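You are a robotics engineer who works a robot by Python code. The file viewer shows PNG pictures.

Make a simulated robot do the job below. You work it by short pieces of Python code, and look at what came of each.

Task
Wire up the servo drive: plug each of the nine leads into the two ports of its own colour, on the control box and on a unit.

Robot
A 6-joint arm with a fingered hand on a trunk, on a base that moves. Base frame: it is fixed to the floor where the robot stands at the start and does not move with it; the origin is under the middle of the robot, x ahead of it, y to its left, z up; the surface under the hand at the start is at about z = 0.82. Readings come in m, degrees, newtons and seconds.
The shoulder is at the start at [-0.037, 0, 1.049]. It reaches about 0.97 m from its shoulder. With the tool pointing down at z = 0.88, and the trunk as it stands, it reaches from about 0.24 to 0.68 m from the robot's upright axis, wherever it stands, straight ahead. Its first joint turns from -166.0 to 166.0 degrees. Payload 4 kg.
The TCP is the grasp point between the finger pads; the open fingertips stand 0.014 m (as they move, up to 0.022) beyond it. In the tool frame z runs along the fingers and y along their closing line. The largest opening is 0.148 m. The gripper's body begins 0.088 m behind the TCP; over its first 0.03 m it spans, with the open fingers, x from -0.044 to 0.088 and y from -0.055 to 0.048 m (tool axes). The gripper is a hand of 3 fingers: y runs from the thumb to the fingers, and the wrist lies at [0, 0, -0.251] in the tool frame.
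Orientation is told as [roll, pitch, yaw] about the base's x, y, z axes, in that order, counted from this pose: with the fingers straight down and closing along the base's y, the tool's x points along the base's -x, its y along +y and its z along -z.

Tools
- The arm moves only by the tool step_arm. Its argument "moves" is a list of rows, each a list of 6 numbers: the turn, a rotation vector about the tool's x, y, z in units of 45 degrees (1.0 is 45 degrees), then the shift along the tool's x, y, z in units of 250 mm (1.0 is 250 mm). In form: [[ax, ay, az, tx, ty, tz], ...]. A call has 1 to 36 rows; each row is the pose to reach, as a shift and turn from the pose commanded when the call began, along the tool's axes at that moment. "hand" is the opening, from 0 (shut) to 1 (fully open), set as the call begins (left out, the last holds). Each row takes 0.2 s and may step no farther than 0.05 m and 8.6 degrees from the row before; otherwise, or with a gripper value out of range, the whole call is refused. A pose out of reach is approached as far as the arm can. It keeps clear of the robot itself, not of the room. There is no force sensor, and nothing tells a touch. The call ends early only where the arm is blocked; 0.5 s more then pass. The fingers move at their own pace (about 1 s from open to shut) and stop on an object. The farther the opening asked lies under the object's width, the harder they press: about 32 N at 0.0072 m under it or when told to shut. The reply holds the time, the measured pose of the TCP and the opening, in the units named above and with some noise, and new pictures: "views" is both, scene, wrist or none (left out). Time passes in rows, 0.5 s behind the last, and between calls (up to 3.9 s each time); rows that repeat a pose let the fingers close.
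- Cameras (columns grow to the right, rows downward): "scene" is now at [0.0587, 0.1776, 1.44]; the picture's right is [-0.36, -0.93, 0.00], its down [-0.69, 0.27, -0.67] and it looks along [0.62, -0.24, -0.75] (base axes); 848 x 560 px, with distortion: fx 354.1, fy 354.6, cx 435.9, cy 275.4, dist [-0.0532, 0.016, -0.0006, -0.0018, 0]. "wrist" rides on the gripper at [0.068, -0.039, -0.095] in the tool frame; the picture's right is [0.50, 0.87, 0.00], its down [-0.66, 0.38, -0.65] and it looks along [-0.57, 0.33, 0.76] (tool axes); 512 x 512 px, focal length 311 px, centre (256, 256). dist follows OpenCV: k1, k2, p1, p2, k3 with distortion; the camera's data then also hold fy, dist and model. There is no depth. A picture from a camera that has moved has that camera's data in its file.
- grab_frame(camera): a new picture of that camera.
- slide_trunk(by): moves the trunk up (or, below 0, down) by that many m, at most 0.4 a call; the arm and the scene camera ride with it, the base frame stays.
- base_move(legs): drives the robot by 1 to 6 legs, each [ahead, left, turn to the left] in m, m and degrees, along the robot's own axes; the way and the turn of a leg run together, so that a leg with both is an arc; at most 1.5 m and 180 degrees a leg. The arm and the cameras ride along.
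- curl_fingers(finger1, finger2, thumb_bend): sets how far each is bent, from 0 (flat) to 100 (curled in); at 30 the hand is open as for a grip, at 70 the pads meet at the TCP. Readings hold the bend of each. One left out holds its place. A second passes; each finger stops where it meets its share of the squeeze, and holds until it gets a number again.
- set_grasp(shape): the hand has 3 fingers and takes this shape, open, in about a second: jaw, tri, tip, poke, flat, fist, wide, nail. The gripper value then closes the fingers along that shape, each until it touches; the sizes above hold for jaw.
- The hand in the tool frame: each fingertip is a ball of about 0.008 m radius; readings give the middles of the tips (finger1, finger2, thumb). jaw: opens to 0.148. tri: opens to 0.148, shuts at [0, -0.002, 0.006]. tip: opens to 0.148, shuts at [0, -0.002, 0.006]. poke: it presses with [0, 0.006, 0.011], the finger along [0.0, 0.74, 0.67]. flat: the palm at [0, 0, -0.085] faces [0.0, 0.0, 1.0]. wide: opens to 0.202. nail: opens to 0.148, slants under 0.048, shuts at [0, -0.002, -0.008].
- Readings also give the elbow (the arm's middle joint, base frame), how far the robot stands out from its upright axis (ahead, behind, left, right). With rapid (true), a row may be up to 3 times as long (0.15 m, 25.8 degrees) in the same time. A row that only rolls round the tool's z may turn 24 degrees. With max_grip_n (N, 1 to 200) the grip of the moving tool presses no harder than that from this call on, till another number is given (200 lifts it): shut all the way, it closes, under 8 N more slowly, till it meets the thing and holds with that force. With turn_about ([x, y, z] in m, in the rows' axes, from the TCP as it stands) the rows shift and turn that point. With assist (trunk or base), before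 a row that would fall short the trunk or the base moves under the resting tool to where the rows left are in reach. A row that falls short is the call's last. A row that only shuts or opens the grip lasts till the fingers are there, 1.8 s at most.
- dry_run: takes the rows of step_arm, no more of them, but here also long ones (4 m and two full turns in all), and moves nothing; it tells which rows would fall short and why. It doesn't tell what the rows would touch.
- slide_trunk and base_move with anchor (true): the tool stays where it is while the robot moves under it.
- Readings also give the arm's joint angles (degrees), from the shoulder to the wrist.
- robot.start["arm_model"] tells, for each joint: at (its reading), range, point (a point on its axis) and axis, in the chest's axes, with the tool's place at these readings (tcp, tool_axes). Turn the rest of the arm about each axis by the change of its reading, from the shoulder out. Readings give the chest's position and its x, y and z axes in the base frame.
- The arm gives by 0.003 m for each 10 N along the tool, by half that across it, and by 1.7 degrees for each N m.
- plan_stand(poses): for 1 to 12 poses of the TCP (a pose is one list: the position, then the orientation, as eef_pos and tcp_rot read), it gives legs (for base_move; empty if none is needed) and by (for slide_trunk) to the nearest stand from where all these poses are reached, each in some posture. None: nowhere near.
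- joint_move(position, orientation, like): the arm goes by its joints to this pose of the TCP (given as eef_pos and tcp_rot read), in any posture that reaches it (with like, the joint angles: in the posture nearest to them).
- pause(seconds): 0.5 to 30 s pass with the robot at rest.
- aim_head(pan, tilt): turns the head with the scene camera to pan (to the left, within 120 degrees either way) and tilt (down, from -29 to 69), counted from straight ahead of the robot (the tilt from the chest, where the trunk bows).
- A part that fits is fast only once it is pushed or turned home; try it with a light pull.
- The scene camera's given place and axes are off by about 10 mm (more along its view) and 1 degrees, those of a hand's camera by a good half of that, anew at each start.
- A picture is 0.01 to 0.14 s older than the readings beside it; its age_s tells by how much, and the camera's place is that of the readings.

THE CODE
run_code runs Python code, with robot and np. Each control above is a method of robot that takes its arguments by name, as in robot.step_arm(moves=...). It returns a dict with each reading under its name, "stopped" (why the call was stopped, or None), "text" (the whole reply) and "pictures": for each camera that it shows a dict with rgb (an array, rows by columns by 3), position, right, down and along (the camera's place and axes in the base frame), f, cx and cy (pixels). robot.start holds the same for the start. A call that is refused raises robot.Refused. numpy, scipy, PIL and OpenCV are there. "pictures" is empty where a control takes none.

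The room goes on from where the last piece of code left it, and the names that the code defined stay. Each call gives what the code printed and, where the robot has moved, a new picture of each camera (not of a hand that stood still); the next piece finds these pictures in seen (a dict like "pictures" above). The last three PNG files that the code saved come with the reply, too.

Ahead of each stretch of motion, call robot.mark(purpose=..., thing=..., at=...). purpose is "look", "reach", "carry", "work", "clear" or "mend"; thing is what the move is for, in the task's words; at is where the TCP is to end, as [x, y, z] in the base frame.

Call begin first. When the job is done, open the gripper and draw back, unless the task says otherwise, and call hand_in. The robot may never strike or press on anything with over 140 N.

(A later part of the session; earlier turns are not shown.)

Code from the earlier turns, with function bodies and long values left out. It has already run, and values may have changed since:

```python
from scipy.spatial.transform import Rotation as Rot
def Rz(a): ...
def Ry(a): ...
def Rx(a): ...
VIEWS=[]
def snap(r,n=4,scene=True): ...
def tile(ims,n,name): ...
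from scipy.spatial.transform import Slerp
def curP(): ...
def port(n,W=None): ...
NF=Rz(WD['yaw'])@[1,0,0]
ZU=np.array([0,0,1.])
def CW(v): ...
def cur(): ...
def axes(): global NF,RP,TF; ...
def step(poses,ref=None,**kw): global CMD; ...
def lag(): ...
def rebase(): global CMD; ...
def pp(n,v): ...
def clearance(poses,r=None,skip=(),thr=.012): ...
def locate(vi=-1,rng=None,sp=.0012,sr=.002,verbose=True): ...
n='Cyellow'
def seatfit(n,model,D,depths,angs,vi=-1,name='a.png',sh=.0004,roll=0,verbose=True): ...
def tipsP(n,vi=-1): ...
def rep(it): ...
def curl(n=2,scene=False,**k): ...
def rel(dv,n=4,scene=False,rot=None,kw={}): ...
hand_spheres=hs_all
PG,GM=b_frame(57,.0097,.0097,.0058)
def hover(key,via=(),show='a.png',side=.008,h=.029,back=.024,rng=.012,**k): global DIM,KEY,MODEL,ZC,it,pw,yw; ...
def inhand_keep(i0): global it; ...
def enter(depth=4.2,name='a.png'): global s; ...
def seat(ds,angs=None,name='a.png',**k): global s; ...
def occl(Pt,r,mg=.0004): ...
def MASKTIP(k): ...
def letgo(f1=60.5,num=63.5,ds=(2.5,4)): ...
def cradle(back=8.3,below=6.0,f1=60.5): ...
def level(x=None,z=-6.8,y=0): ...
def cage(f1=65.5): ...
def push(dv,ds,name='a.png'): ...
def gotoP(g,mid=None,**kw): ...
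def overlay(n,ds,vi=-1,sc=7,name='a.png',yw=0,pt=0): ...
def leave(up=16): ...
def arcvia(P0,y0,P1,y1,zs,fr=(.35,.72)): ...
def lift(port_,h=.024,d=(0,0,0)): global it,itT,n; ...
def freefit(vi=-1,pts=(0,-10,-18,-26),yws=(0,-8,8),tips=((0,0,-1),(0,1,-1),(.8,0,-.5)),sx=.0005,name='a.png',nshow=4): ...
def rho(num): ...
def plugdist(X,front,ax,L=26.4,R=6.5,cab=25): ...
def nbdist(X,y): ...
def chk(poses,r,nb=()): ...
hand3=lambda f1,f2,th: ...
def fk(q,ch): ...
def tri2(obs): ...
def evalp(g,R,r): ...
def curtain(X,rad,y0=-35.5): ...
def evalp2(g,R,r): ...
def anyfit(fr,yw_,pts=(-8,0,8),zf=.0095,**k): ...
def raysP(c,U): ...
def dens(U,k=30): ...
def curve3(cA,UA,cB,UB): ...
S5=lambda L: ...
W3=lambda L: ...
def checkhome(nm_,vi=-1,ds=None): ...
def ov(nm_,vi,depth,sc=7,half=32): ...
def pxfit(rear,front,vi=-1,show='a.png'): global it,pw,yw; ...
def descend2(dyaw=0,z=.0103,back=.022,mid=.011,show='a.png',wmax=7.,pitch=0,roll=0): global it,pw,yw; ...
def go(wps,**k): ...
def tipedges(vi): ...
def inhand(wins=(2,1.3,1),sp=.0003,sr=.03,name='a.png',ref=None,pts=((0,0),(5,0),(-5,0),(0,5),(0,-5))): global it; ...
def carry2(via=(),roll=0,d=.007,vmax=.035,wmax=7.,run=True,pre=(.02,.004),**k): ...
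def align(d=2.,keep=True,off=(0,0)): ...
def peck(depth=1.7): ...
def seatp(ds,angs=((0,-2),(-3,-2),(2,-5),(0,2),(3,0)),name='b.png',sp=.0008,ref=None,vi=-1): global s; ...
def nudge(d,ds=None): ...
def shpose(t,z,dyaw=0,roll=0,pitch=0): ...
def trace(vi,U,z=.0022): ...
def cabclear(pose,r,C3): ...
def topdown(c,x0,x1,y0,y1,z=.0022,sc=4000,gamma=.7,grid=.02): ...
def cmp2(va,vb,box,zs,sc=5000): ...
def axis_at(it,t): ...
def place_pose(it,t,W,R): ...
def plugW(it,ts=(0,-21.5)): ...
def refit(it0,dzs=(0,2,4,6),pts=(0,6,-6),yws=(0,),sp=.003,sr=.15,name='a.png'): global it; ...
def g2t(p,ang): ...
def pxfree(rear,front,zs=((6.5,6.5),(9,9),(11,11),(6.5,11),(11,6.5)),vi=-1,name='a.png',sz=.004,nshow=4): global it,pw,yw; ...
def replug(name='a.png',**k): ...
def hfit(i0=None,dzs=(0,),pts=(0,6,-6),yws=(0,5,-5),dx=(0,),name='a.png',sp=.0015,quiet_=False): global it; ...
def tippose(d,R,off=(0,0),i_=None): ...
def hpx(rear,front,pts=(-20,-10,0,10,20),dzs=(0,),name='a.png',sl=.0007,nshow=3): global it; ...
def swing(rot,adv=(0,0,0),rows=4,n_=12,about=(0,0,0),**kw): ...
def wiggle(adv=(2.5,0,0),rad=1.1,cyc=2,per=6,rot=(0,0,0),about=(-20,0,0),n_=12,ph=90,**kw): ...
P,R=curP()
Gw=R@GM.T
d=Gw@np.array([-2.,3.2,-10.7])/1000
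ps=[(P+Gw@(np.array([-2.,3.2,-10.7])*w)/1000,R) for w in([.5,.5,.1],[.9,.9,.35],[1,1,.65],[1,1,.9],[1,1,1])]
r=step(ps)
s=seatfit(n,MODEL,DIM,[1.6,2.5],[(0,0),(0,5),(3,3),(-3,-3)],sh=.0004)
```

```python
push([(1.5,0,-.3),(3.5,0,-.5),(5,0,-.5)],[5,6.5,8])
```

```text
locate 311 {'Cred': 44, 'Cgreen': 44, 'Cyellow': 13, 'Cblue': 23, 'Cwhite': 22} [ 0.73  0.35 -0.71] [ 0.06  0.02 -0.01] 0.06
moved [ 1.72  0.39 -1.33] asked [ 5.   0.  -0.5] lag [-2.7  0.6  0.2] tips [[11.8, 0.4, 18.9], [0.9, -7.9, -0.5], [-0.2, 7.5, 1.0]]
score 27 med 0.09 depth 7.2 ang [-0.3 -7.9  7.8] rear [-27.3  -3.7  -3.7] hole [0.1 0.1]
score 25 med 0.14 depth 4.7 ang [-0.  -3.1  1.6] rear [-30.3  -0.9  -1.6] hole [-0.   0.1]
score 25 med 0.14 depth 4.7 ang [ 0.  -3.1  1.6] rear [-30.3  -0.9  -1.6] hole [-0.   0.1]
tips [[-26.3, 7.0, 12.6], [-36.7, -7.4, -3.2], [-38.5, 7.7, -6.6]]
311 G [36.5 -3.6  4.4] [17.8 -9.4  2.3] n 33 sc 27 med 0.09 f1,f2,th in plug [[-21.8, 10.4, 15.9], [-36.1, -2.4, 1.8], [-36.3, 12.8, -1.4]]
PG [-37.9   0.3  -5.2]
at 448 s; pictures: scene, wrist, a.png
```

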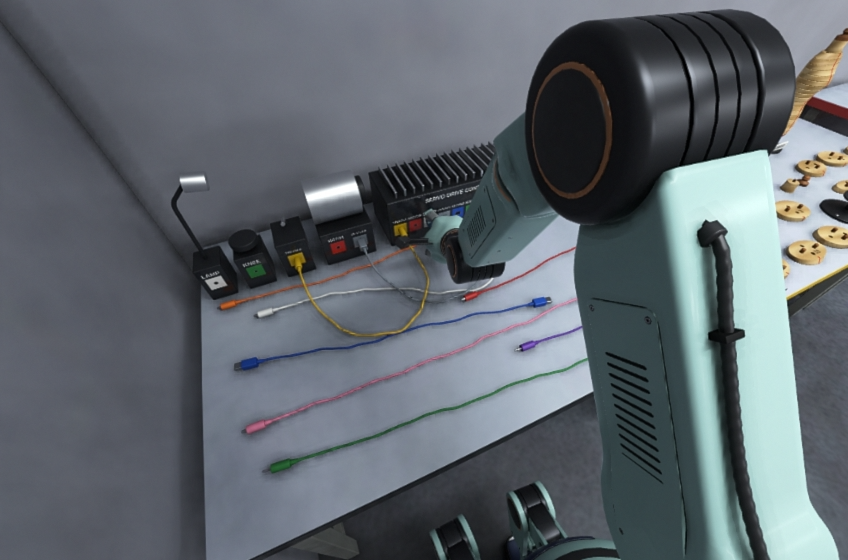

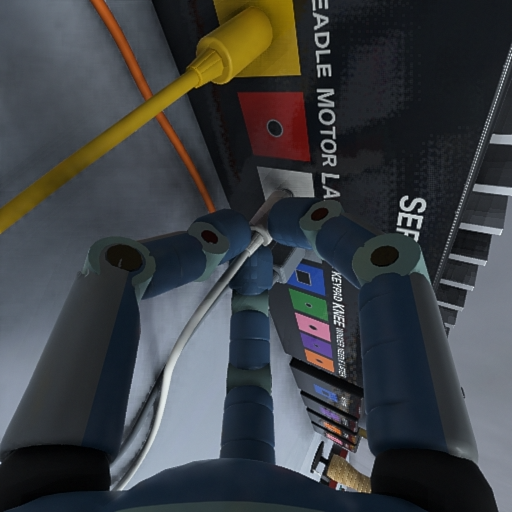

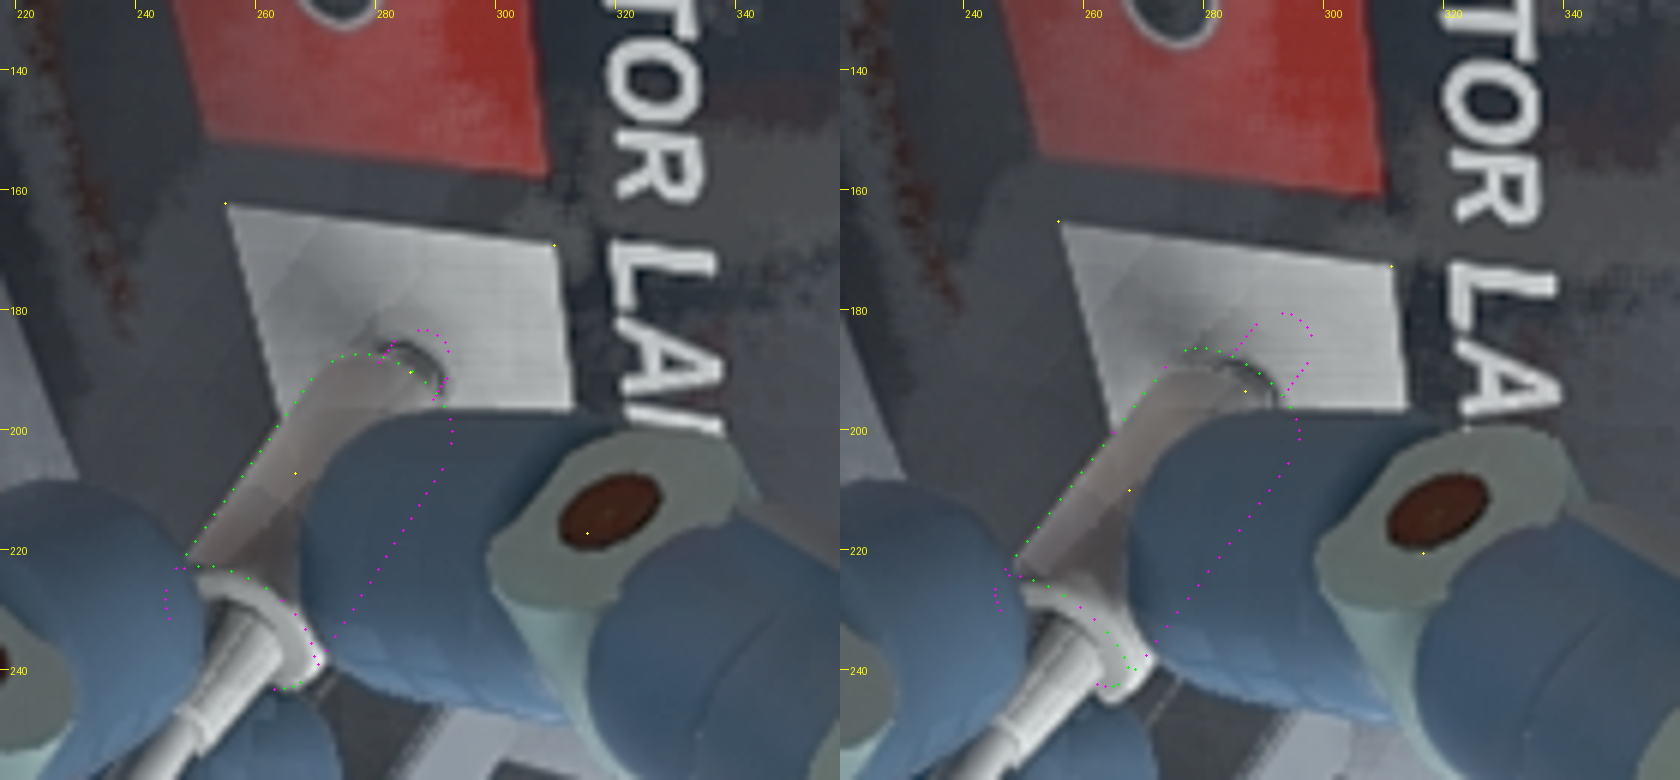

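```python
push([(2,-.2,.4),(4,-.3,.7),(5,-.3,.8)],[5,6.5,8.5])
```

```text
locate 312 {'Cred': 44, 'Cgreen': 44, 'Cgrey': 3, 'Cyellow': 13, 'Cblue': 25, 'Cwhite': 21} [ 1.05 -0.95  0.36] [ 0.06  0.05 -0.02] 0.07
moved [ 3.87 -0.4  -0.13] asked [ 5.  -0.3  0.8] lag [-3.9  0.5 -0.8] tips [[12.8, -0.3, 19.8], [0.2, -6.7, 1.1], [1.8, 8.4, -1.0]]
score 25 med 0.30 depth 6.1 ang [-0.1  2.1 -1.1] rear [-28.9   0.8   1.1] hole [0.3 0. ]
score 24 med 0.21 depth 6.5 ang [-0.   1.4 -1.3] rear [-28.6   0.7   0.7] hole [0.1 0.1]
score 23 med 0.19 depth 6.7 ang [ 0.   1.  -1.1] rear [-28.4   0.6   0.5] hole [0.  0.1]
tips [[-21.4, 6.3, 13.5], [-33.6, -6.2, -2.2], [-32.7, 7.6, -8.8]]
312 G [31.4 -2.7  5.1] [17.9  2.7 -3.1] n 34 sc 25 med 0.3 f1,f2,th in plug [[-19.4, 5.5, 12.7], [-30.8, -7.1, -3.4], [-29.9, 6.7, -10.1]]
PG [-34.1  -0.2  -5.3]
at 449 s; pictures: scene, wrist, a.png
```

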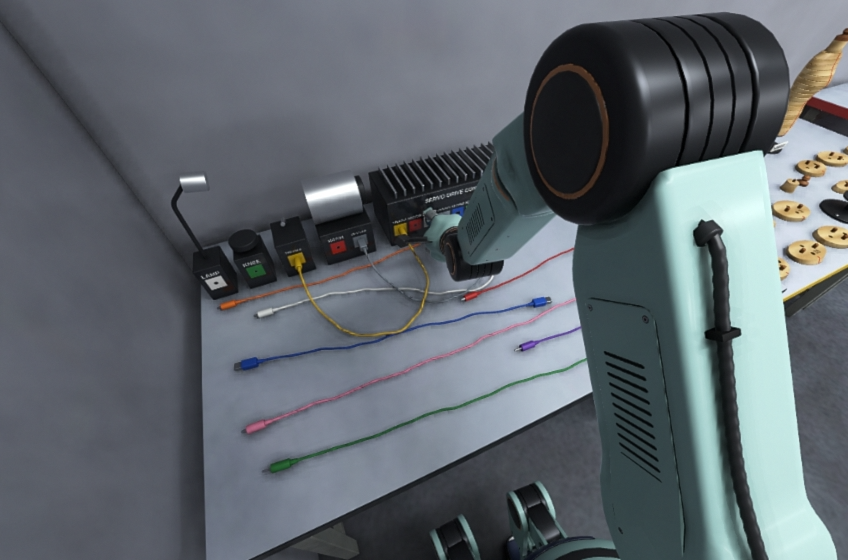

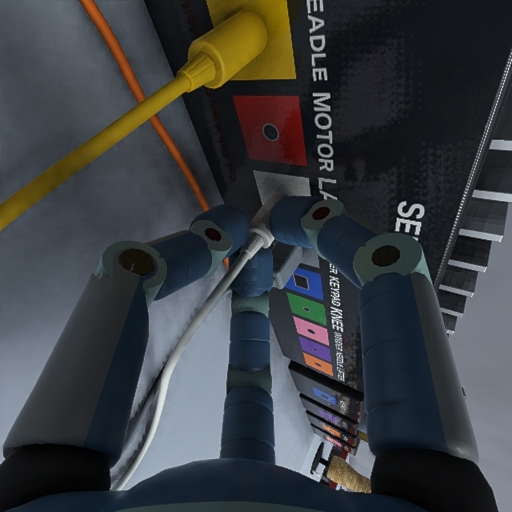

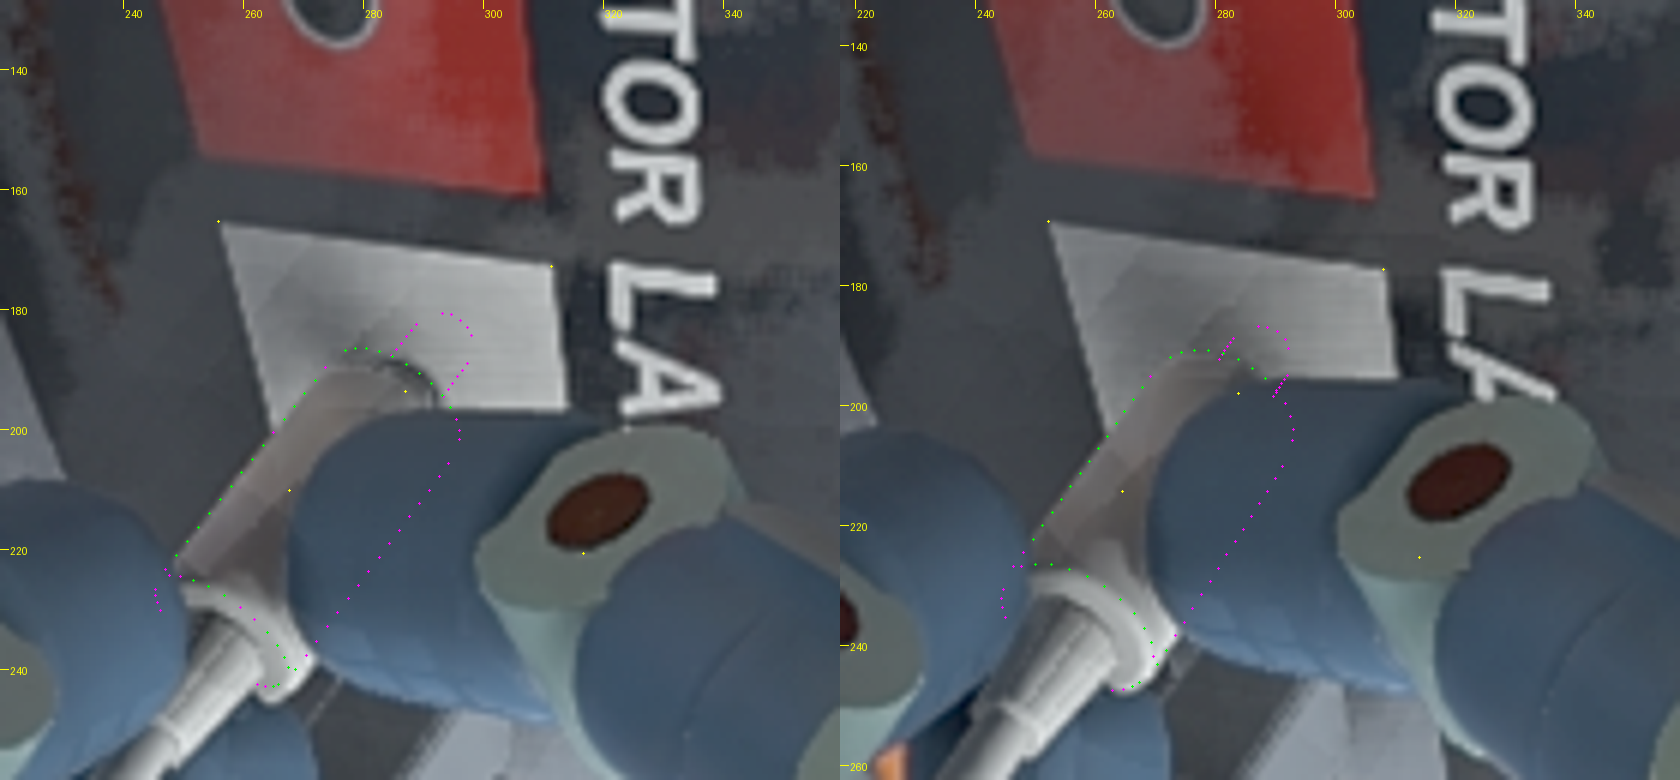

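```python
push([(1,-.2,1),(3,-.4,1.8),(4,-.4,2)],[6.5,7.5,8.7])
```

```text
locate 313 {'Cred': 44, 'Cgreen': 43, 'Cgrey': 9, 'Cyellow': 14, 'Cblue': 25, 'Cwhite': 17} [0.58 0.2  0.9 ] [ 0.06 -0.03  0.02] 0.07
moved [ 7.29 -1.46  0.19] asked [ 4.  -0.4  2. ] lag [-0.6 -0.5 -2.6] tips [[13.7, 4.5, 18.7], [-1.7, -8.2, -1.5], [1.7, 9.4, -2.5]]
score 19 med 0.34 depth 8.9 ang [0.  0.7 4.4] rear [-26.1  -2.3   0.6] hole [-0.3  0.2]
score 18 med 0.19 depth 8.7 ang [-0.3 -3.6 11.8] rear [-25.6  -5.5  -1.5] hole [-0.2  0.2]
score 17 med 0.33 depth 6.6 ang [-0.   2.4  1.2] rear [-28.4  -1.    1.5] hole [-0.4  0.3]
tips [[-13.5, 9.0, 11.2], [-28.1, -10.0, -4.0], [-25.5, 6.7, -10.5]]
313 G [27.  -1.6  5.2] [18.  -0.1  1.8] n 29 sc 20 med 0.34 f1,f2,th in plug [[-13.0, 10.4, 10.8], [-28.9, -7.5, -4.6], [-24.9, 8.8, -11.0]]
PG [-26.8  -1.6  -5.1]
at 450 s; pictures: scene, wrist, a.png
```

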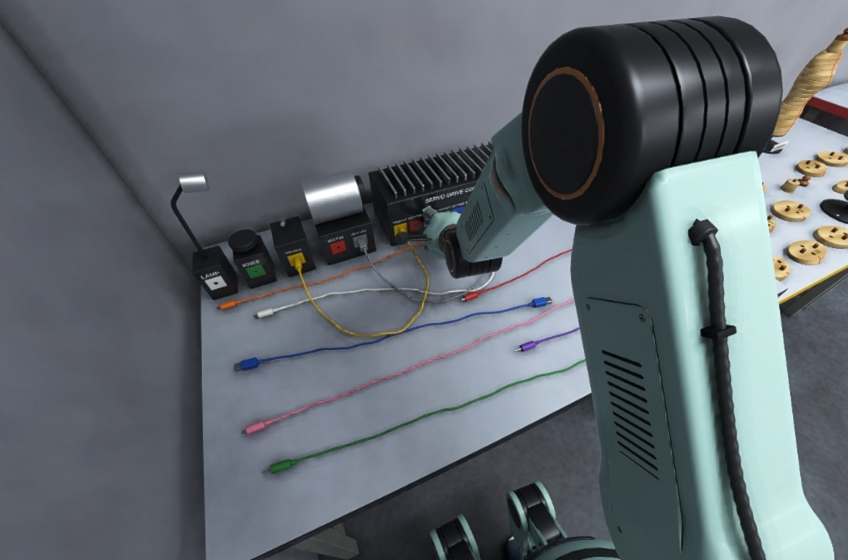

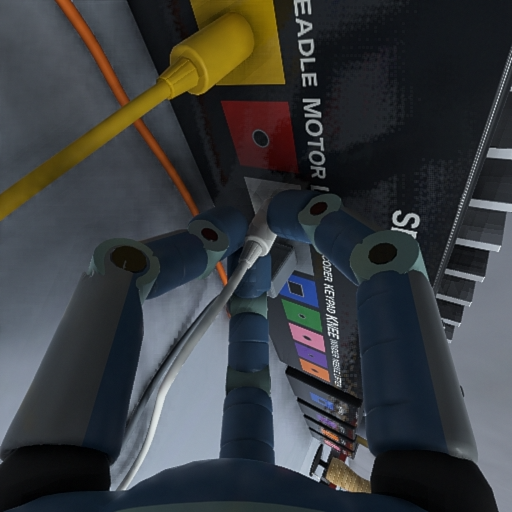

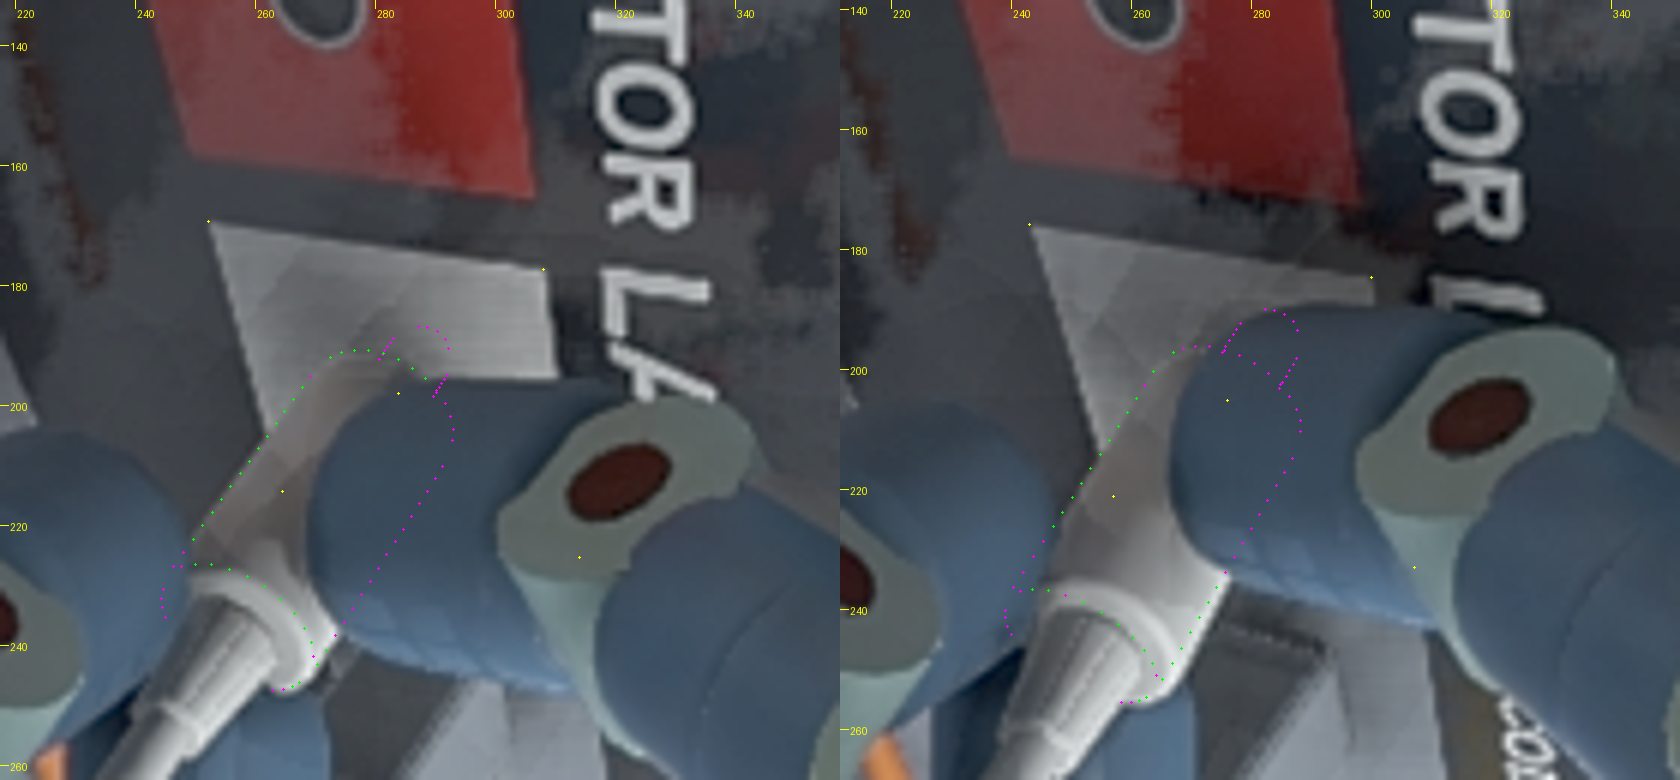

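```python
v=rel([(-1.5,.3,-1),(-3.5,.6,-1.5)],n=2)
v=curl(finger1=61,finger2=65,thumb_bend=64.5,n=16)
s=seatfit(n,MODEL,DIM,[6.5,7.5,8.7],[(0,0),(3,0),(0,-3)],sh=.0003,name=None);rep(s)
overlay(n,[6.5,7.7,8.7],sc=6)
```

```text
locate 314 {'Cred': 44, 'Cgreen': 43, 'Cgrey': 9, 'Cyellow': 14, 'Cblue': 25, 'Cwhite': 18} [0.12 0.55 0.87] [ 0.08  0.02 -0.01] 0.08
moved [-0.64  1.61  0.6 ] asked [-3.5  0.6 -1.5] lag [ 2.3  0.5 -0.5] tips [[12.8, 2.7, 19.4], [0.5, -9.2, -2.4], [1.0, 8.4, -0.9]]
locate 315 {'Cred': 44, 'Cgreen': 43, 'Cgrey': 12, 'Cyellow': 14, 'Cblue': 25, 'Cwhite': 17} [ 0.86 -0.4   0.67] [ 0.05 -0.03  0.05] 0.07
bend [61.0, 65.0, 64.0] tips [[15.6, 0.7, 24.6], [-0.7, -15.1, -3.6], [-2.0, 18.0, -4.8]] lag [ 0.8  1.5 -0. ]
score 44 med 0.18 depth 6.2 ang [-0.1  3.1 -1.6] rear [-28.9   0.8   1.7] hole [-0.   0.1]
score 43 med 0.18 depth 6.2 ang [-0.   3.1 -1.6] rear [-28.9   0.8   1.7] hole [-0.   0.1]
score 43 med 0.16 depth 6.1 ang [-0.   3.1 -1.7] rear [-28.9   0.9   1.7] hole [-0.   0.2]
tips [[-13.6, 10.0, 19.2], [-28.9, -14.5, -2.8], [-31.7, 16.5, -14.1]]
315 G [26.3 -3.4  3.5] [17.9  4.1 -3.2] n 51 sc 44 med 0.18 f1,f2,th in plug [[-12.4, 9.6, 18.2], [-25.8, -15.3, -4.5], [-28.8, 15.7, -16.0]]
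at 452 s; pictures: scene, wrist, a.png
```

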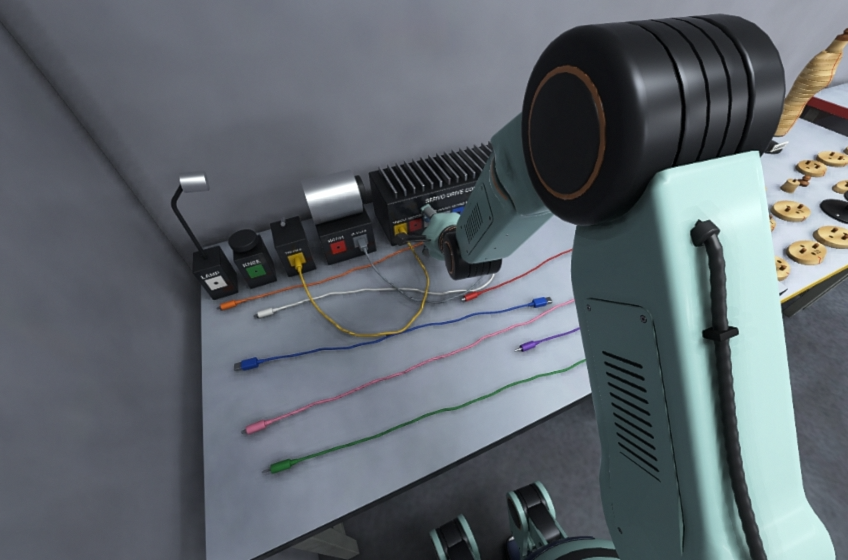

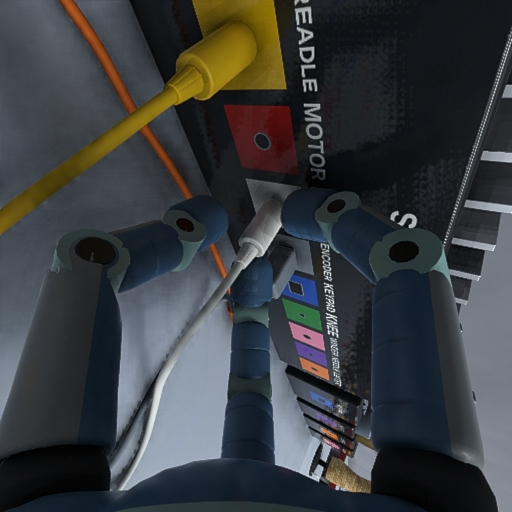

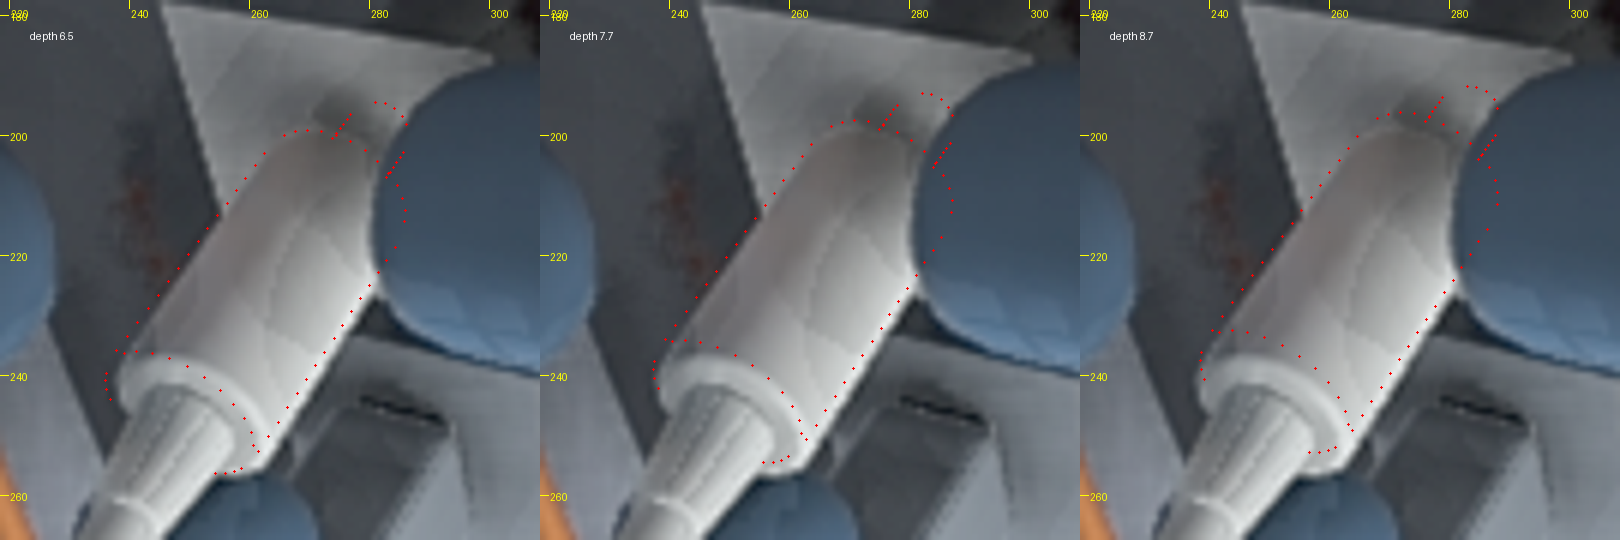

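```python
CT=np.array([0,-.0005,.006])
def Rnest(roll,tilt=14,yaw=0): return RP@Rz(yaw)@Ry(tilt)@Rx(roll)@Ry(-33)@GM
def nestpose(x,roll,tilt=14,off=(0,0),yaw=0):
    R=Rnest(roll,tilt,yaw);return pp(n,(x,off[0],off[1]))+R@(PG-CT),R
def cen(vi=-1): return tipsP(n,vi).mean(0).round(1)
rebase();P,R=curP();g=nestpose(-39,-14,14,(.3,.5));sl=Slerp([0,1],Rot.from_matrix([R,g[1]]))
wps=[(P-NF*.006+ZU*.001,R),(g[0]*.7+P*.3-NF*.003,sl(.5).as_matrix()),g]
ps=go(wps,vmax=.006,wmax=6.,usecmd=False,run=False)
C,rad,nm=hand_spheres(VIEWS[-1]['r']);X=((g[0]+(C-PG)@g[1].T-port(n))@RP*1000).round(0)
print({a:x.tolist() for a,x in zip(nm,X) if a[:2] in('f2','th','f1') or a=='wrist'})
c=CW(VIEWS[-1]);print(robot.dry_run(moves=[[float(x) for x in np.r_[Rot.from_matrix(cur()[1].T@g[1]).as_rotvec(degrees=True)/45,cur()[1].T@(g[0]-g[1]@PG-cur()[0])/.25]]])['text'])
tile([ov('Cgrey',315,12.8),ov('Cgrey',315,9.5),ov('Cgrey',304,12.8),ov('Cgrey',304,9.5)],4,'a.png')
```

```text
clearance mm: {'unit': (6.9, 'f1tip', 0), 'table': (10.7, 'thpip', 6), 'Cgrey': (-3.5, 'f2dip', 0)}
7 rows; q min [  3.  25. 116. -13. -62.  37.] max [  8.  33. 122.   4. -31.  51.] err 0.0
{'f1tip': [-34.0, 6.0, 24.0], 'f1dist': [-40.0, 9.0, 34.0], 'f1dip': [-47.0, 11.0, 44.0], 'f1mid': [-59.0, 12.0, 53.0], 'f1pip': [-72.0, 13.0, 63.0], 'f1prox': [-98.0, 11.0, 62.0], 'f2tip': [-39.0, -17.0, -4.0], 'f2dist': [-48.0, -25.0, -4.0], 'f2dip': [-57.0, -33.0, -4.0], 'f2mid': [-72.0, -40.0, -2.0], 'f2pip': [-87.0, -47.0, -1.0], 'f2prox': [-112.0, -42.0, 7.0], 'thtip': [-42.0, 15.0, -13.0], 'thdist': [-52.0, 21.0, -17.0], 'thdip': [-61.0, 27.0, -20.0], 'thmid': [-77.0, 32.0, -21.0], 'thpip': [-93.0, 37.0, -22.0], 'thprox': [-117.0, 32.0, -12.0], 'wrist': [-288.0, -0.0, 63.0]}
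every row is in reach
fingertips at the last pose, as now bent (base frame): [[0.787, 0.036, 0.889], [0.782, 0.013, 0.862], [0.777, 0.044, 0.853]]
at 452 s; pictures: scene, wrist, a.png
```

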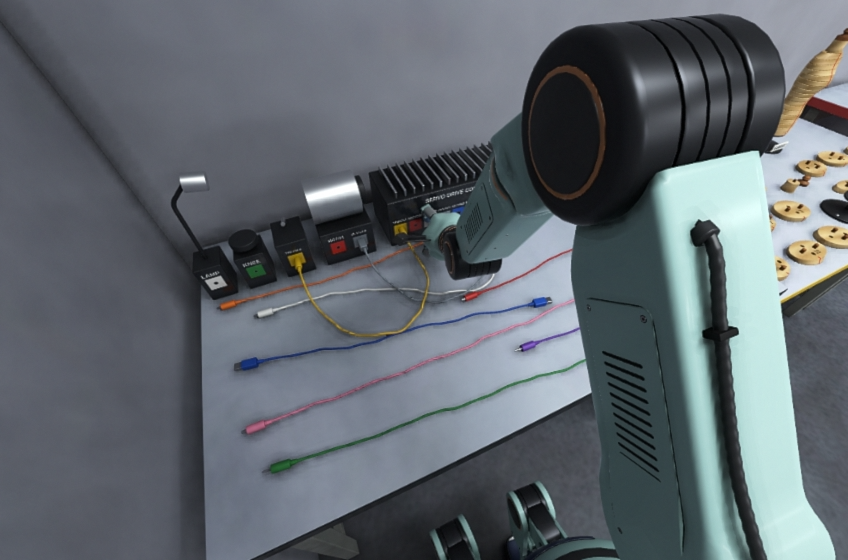

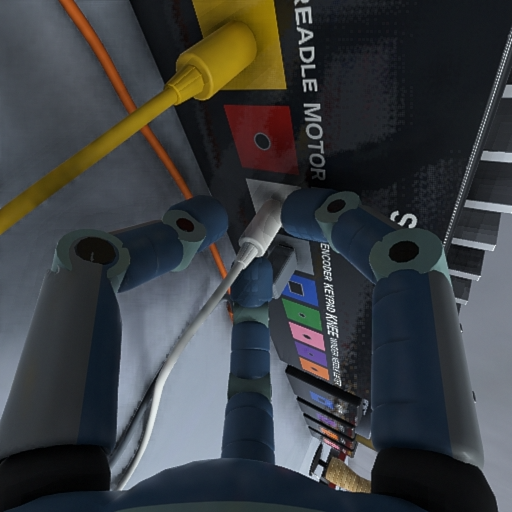

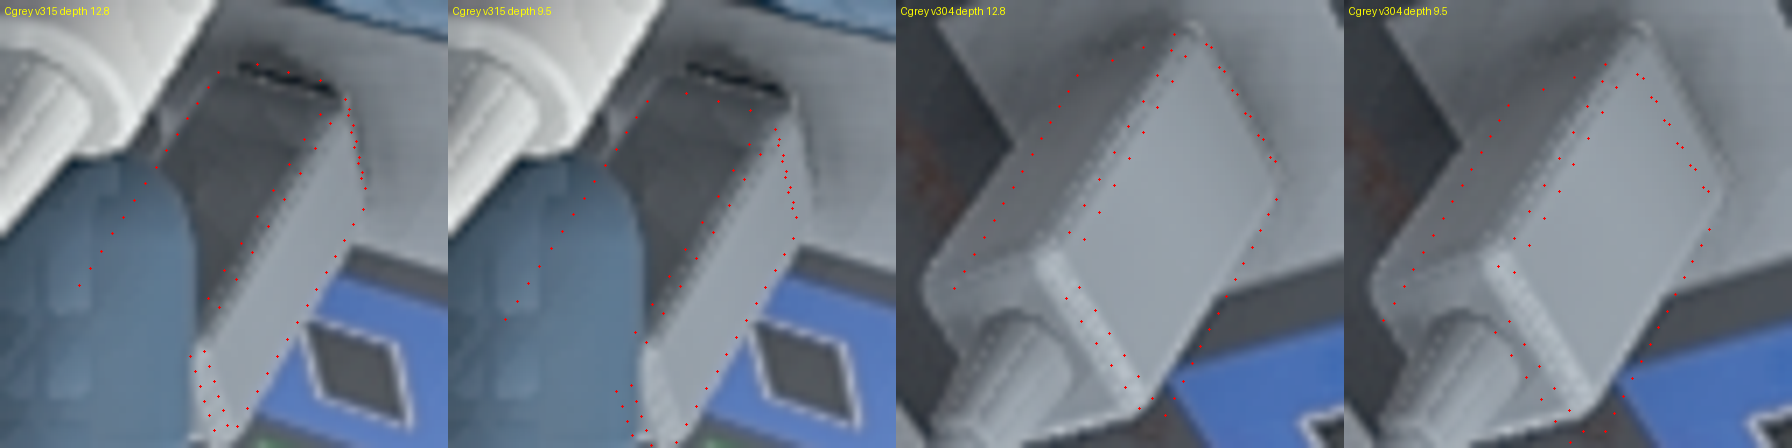

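```python
rebase();P,R=curP()
r=step([(P+RP@np.array(d)/1000,R) for d in[(-3,-.3,1),(-7.5,-.5,2),(-10,-.5,2)]]);snap(r,1,False)
v=curl(finger1=64,finger2=68,thumb_bend=68,n=2)
rebase();P,R=curP();sl=Slerp([0,1],Rot.from_matrix([R,g[1]]))
v=go([g],vmax=.006,wmax=6.,usecmd=False,n=12,scene=False,allow=-.003)
print(tipsP(n).tolist());overlay(n,[6.3],sc=8)
```

```text
locate 317 {'Cred': 44, 'Cgrey': 3, 'Cyellow': 14, 'Cblue': 26, 'Cwhite': 22} [0.61 0.42 0.12] [ 0.06 -0.02  0.02] 0.1
bend [64.0, 68.0, 69.0] tips [[14.1, 0.7, 20.1], [-0.5, -9.9, -1.0], [-0.5, 9.3, -1.1]] lag [-0.2 -0.5 -0.2]
clearance mm: {'Cgrey': (4.0, 'f2dip', 5)}
6 rows; q min [  4.  25. 118. -13. -62.  39.] max [  8.  33. 122.   2. -34.  51.] err 0.0
locate 318 {'Cred': 44, 'Cgreen': 44, 'Cgrey': 3, 'Cyellow': 18, 'Cblue': 26, 'Cwhite': 24} [1.26 0.52 0.65] [ 0.09  0.05 -0.04] 0.08
miss mm [ 0.3  0.5 -0. ] deg [ 0.2 -0.2  0.1] lag [ 0.3  0.5 -0. ] bend [64.0, 68.0, 69.0] tips [[14.1, 0.7, 20.1], [-0.5, -9.9, -1.0], [-0.0, 10.6, -1.1]]
[[-33.4, 5.9, 19.0], [-39.5, -10.6, -2.5], [-40.2, 9.4, -7.2]]
at 455 s; pictures: scene, wrist, a.png
```

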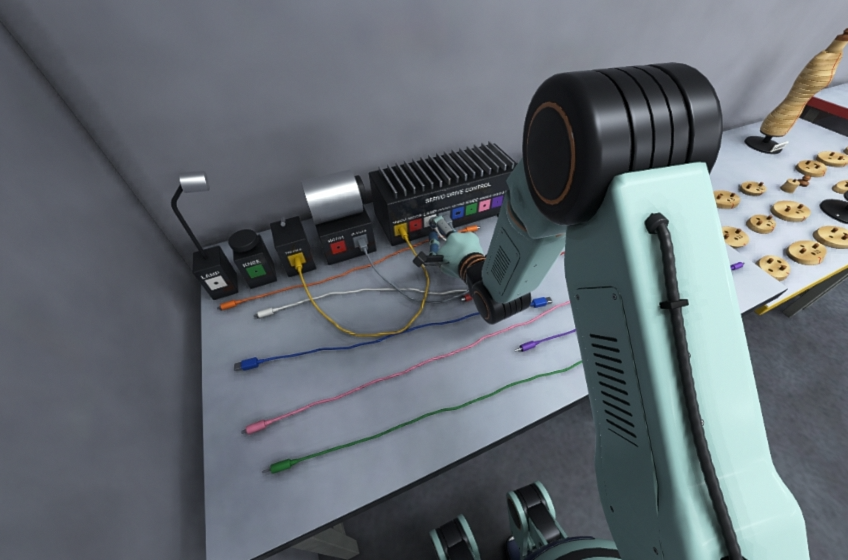

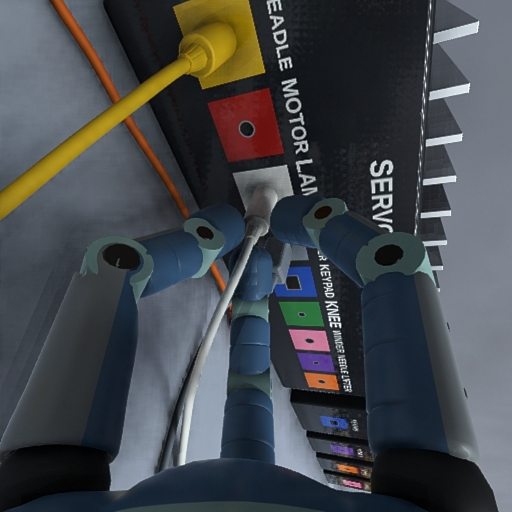

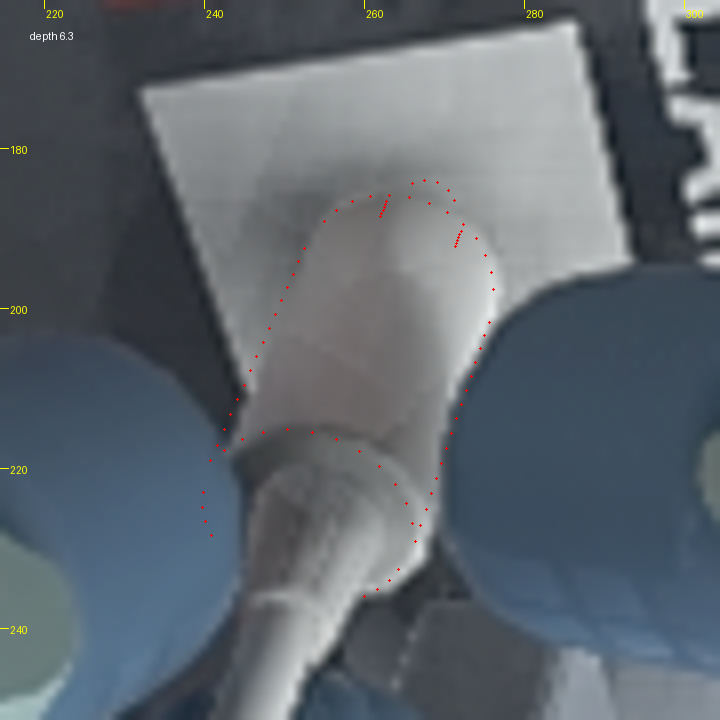

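```python
v=curl(finger1=71,finger2=70.8,thumb_bend=70.8,n=4);print(tipsP(n).tolist(),cen())
def npush(dv,name='a.png',depths=(6.3,8.7),n_=10):
    rel(dv,n=n_);print('tips',tipsP(n).tolist(),'centre',cen());overlay(n,list(depths),sc=7,name=name)
c_=cen();rebase()
npush([(2,-c_[1]*.6,-c_[2]*.6),(4.5,-c_[1],-c_[2]),(7,-c_[1],-c_[2]),(8.5,-c_[1],-c_[2])])
```

```text
locate 319 {'Cred': 44, 'Cgreen': 44, 'Cyellow': 18, 'Cblue': 11, 'Cwhite': 27} [1.28 0.55 0.66] [ 0.09  0.06 -0.04] 0.08
bend [70.0, 69.0, 69.0] tips [[8.2, 0.1, 11.3], [0.8, -7.9, -0.4], [0.7, 7.4, 0.4]] lag [ 0.7  0.2 -0. ]
[[-35.6, 2.4, 9.3], [-38.2, -8.7, -2.0], [-39.4, 6.4, -4.9]] [-37.7   0.    0.8]
locate 320 {'Cred': 44, 'Cgreen': 32, 'Cyellow': 18, 'Cblue': 9, 'Cwhite': 28} [ 0.63 -0.67 -0.59] [ 0.08 -0.02 -0.01] 0.08
moved [ 4.24 -0.39 -1.33] asked [ 8.5 -0.  -0.8] lag [-4.3 -0.4 -0.5] tips [[3.7, -1.1, 9.2], [0.4, -10.4, -0.1], [0.7, 8.0, -0.8]]
tips [[-34.8, -0.1, 4.9], [-34.3, -11.4, -2.6], [-34.9, 6.3, -7.4]] centre [-34.7  -1.7  -1.7]
at 458 s; pictures: scene, wrist, a.png
```

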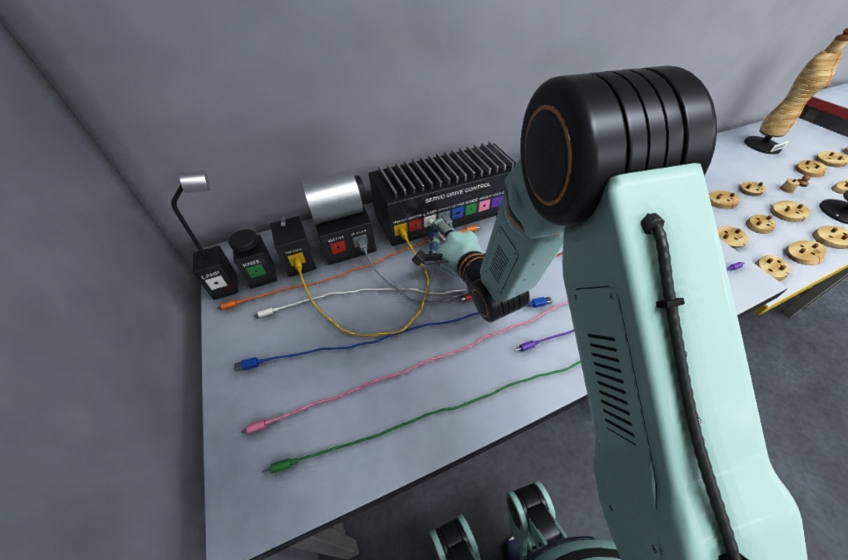

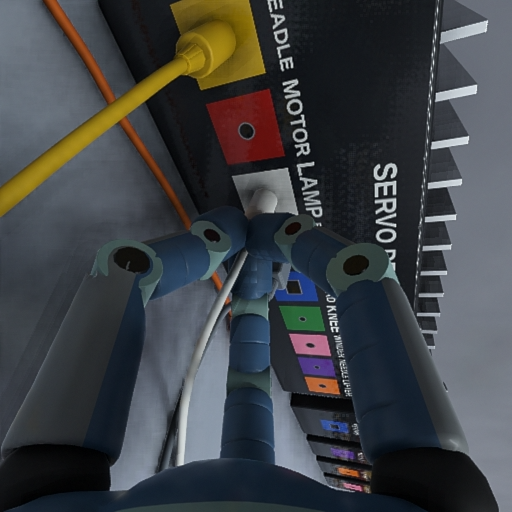

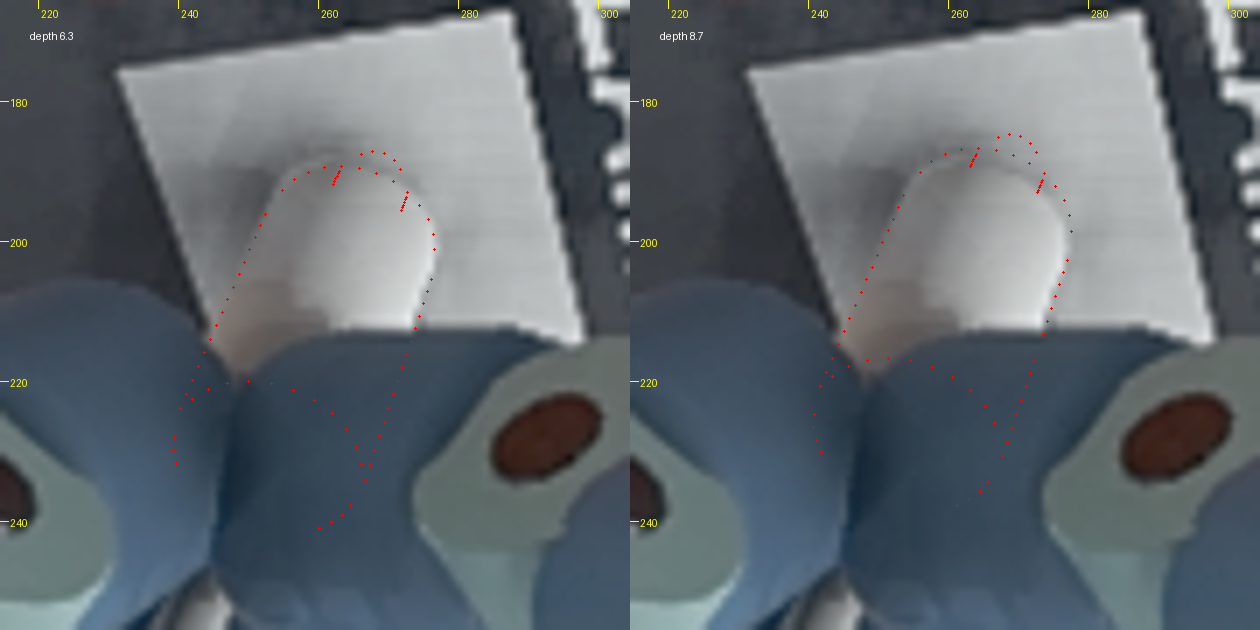

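```python
npush([(2,.5,.5),(4.5,1,1),(6,1,1)],depths=(7.2,8.7))
```

```text
locate 321 {'Cred': 44, 'Cgreen': 28, 'Cyellow': 19, 'Cblue': 7, 'Cwhite': 27} [1.46 0.13 0.09] [ 0.1   0.06 -0.05] 0.1
moved [2.6  0.19 2.02] asked [6 1 1] lag [-7.7 -1.2  0.5] tips [[0.9, 1.3, 8.3], [1.2, -7.0, -0.7], [0.3, 9.4, -0.6]]
tips [[-34.7, 1.8, 4.7], [-30.9, -8.0, -1.6], [-32.7, 7.8, -5.6]] centre [-32.8   0.5  -0.8]
at 459 s; pictures: scene, wrist, a.png
```

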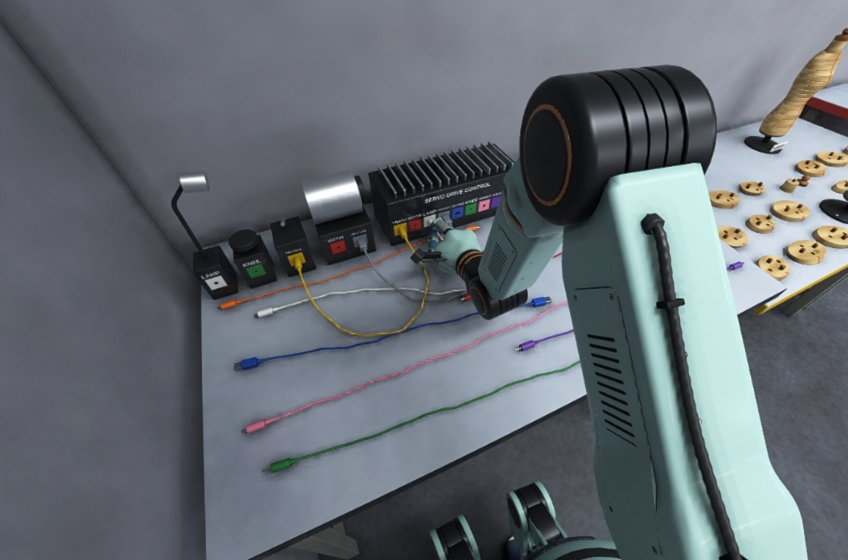

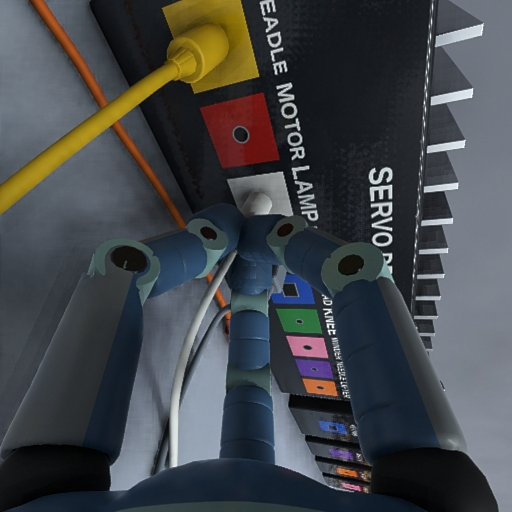

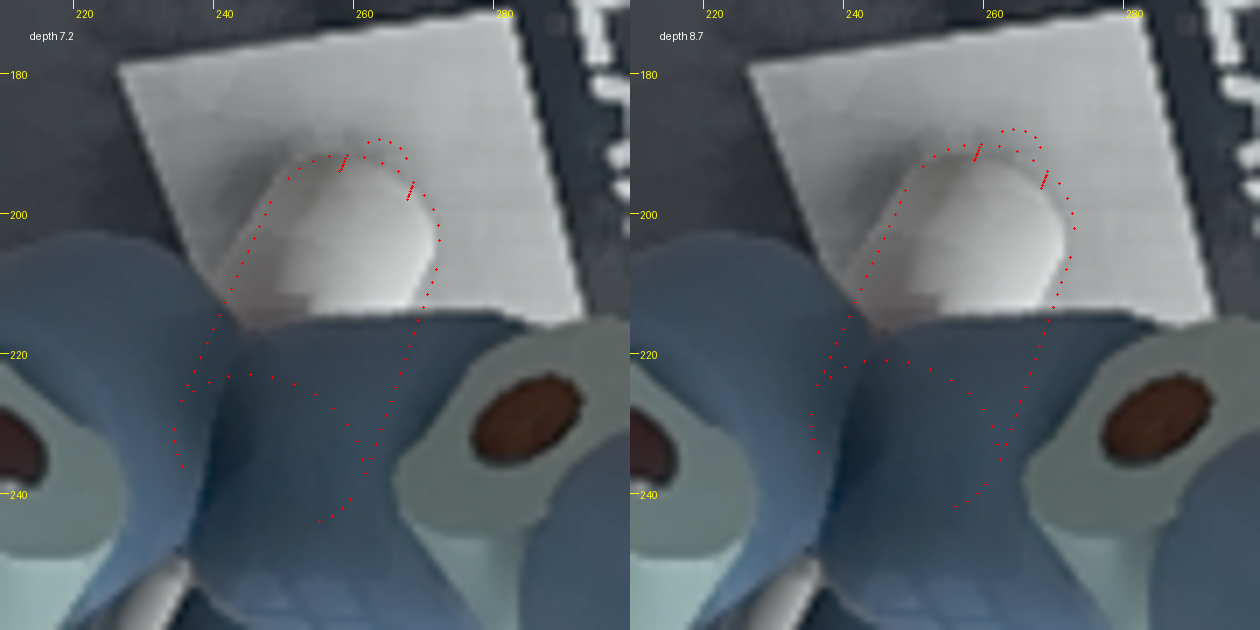

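```python
npush([(2,-.8,0),(4,-1.3,0),(5,-1.3,0)],depths=(7.7,8.7))
```

```text
locate 322 {'Cred': 44, 'Cgreen': 28, 'Cyellow': 19, 'Cblue': 9, 'Cwhite': 28} [ 0.93 -0.25  0.94] [ 0.07 -0.01  0.04] 0.09
moved [ 0.99 -0.2   0.14] asked [ 5.  -1.3  0. ] lag [-11.7  -0.1   0.6] tips [[1.5, -0.6, 8.6], [0.9, -10.0, 0.7], [0.3, 6.7, 0.7]]
tips [[-33.1, -0.0, 5.7], [-30.5, -10.9, 0.4], [-32.0, 5.3, -3.7]] centre [-31.9  -1.9   0.8]
at 460 s; pictures: scene, wrist, a.png
```

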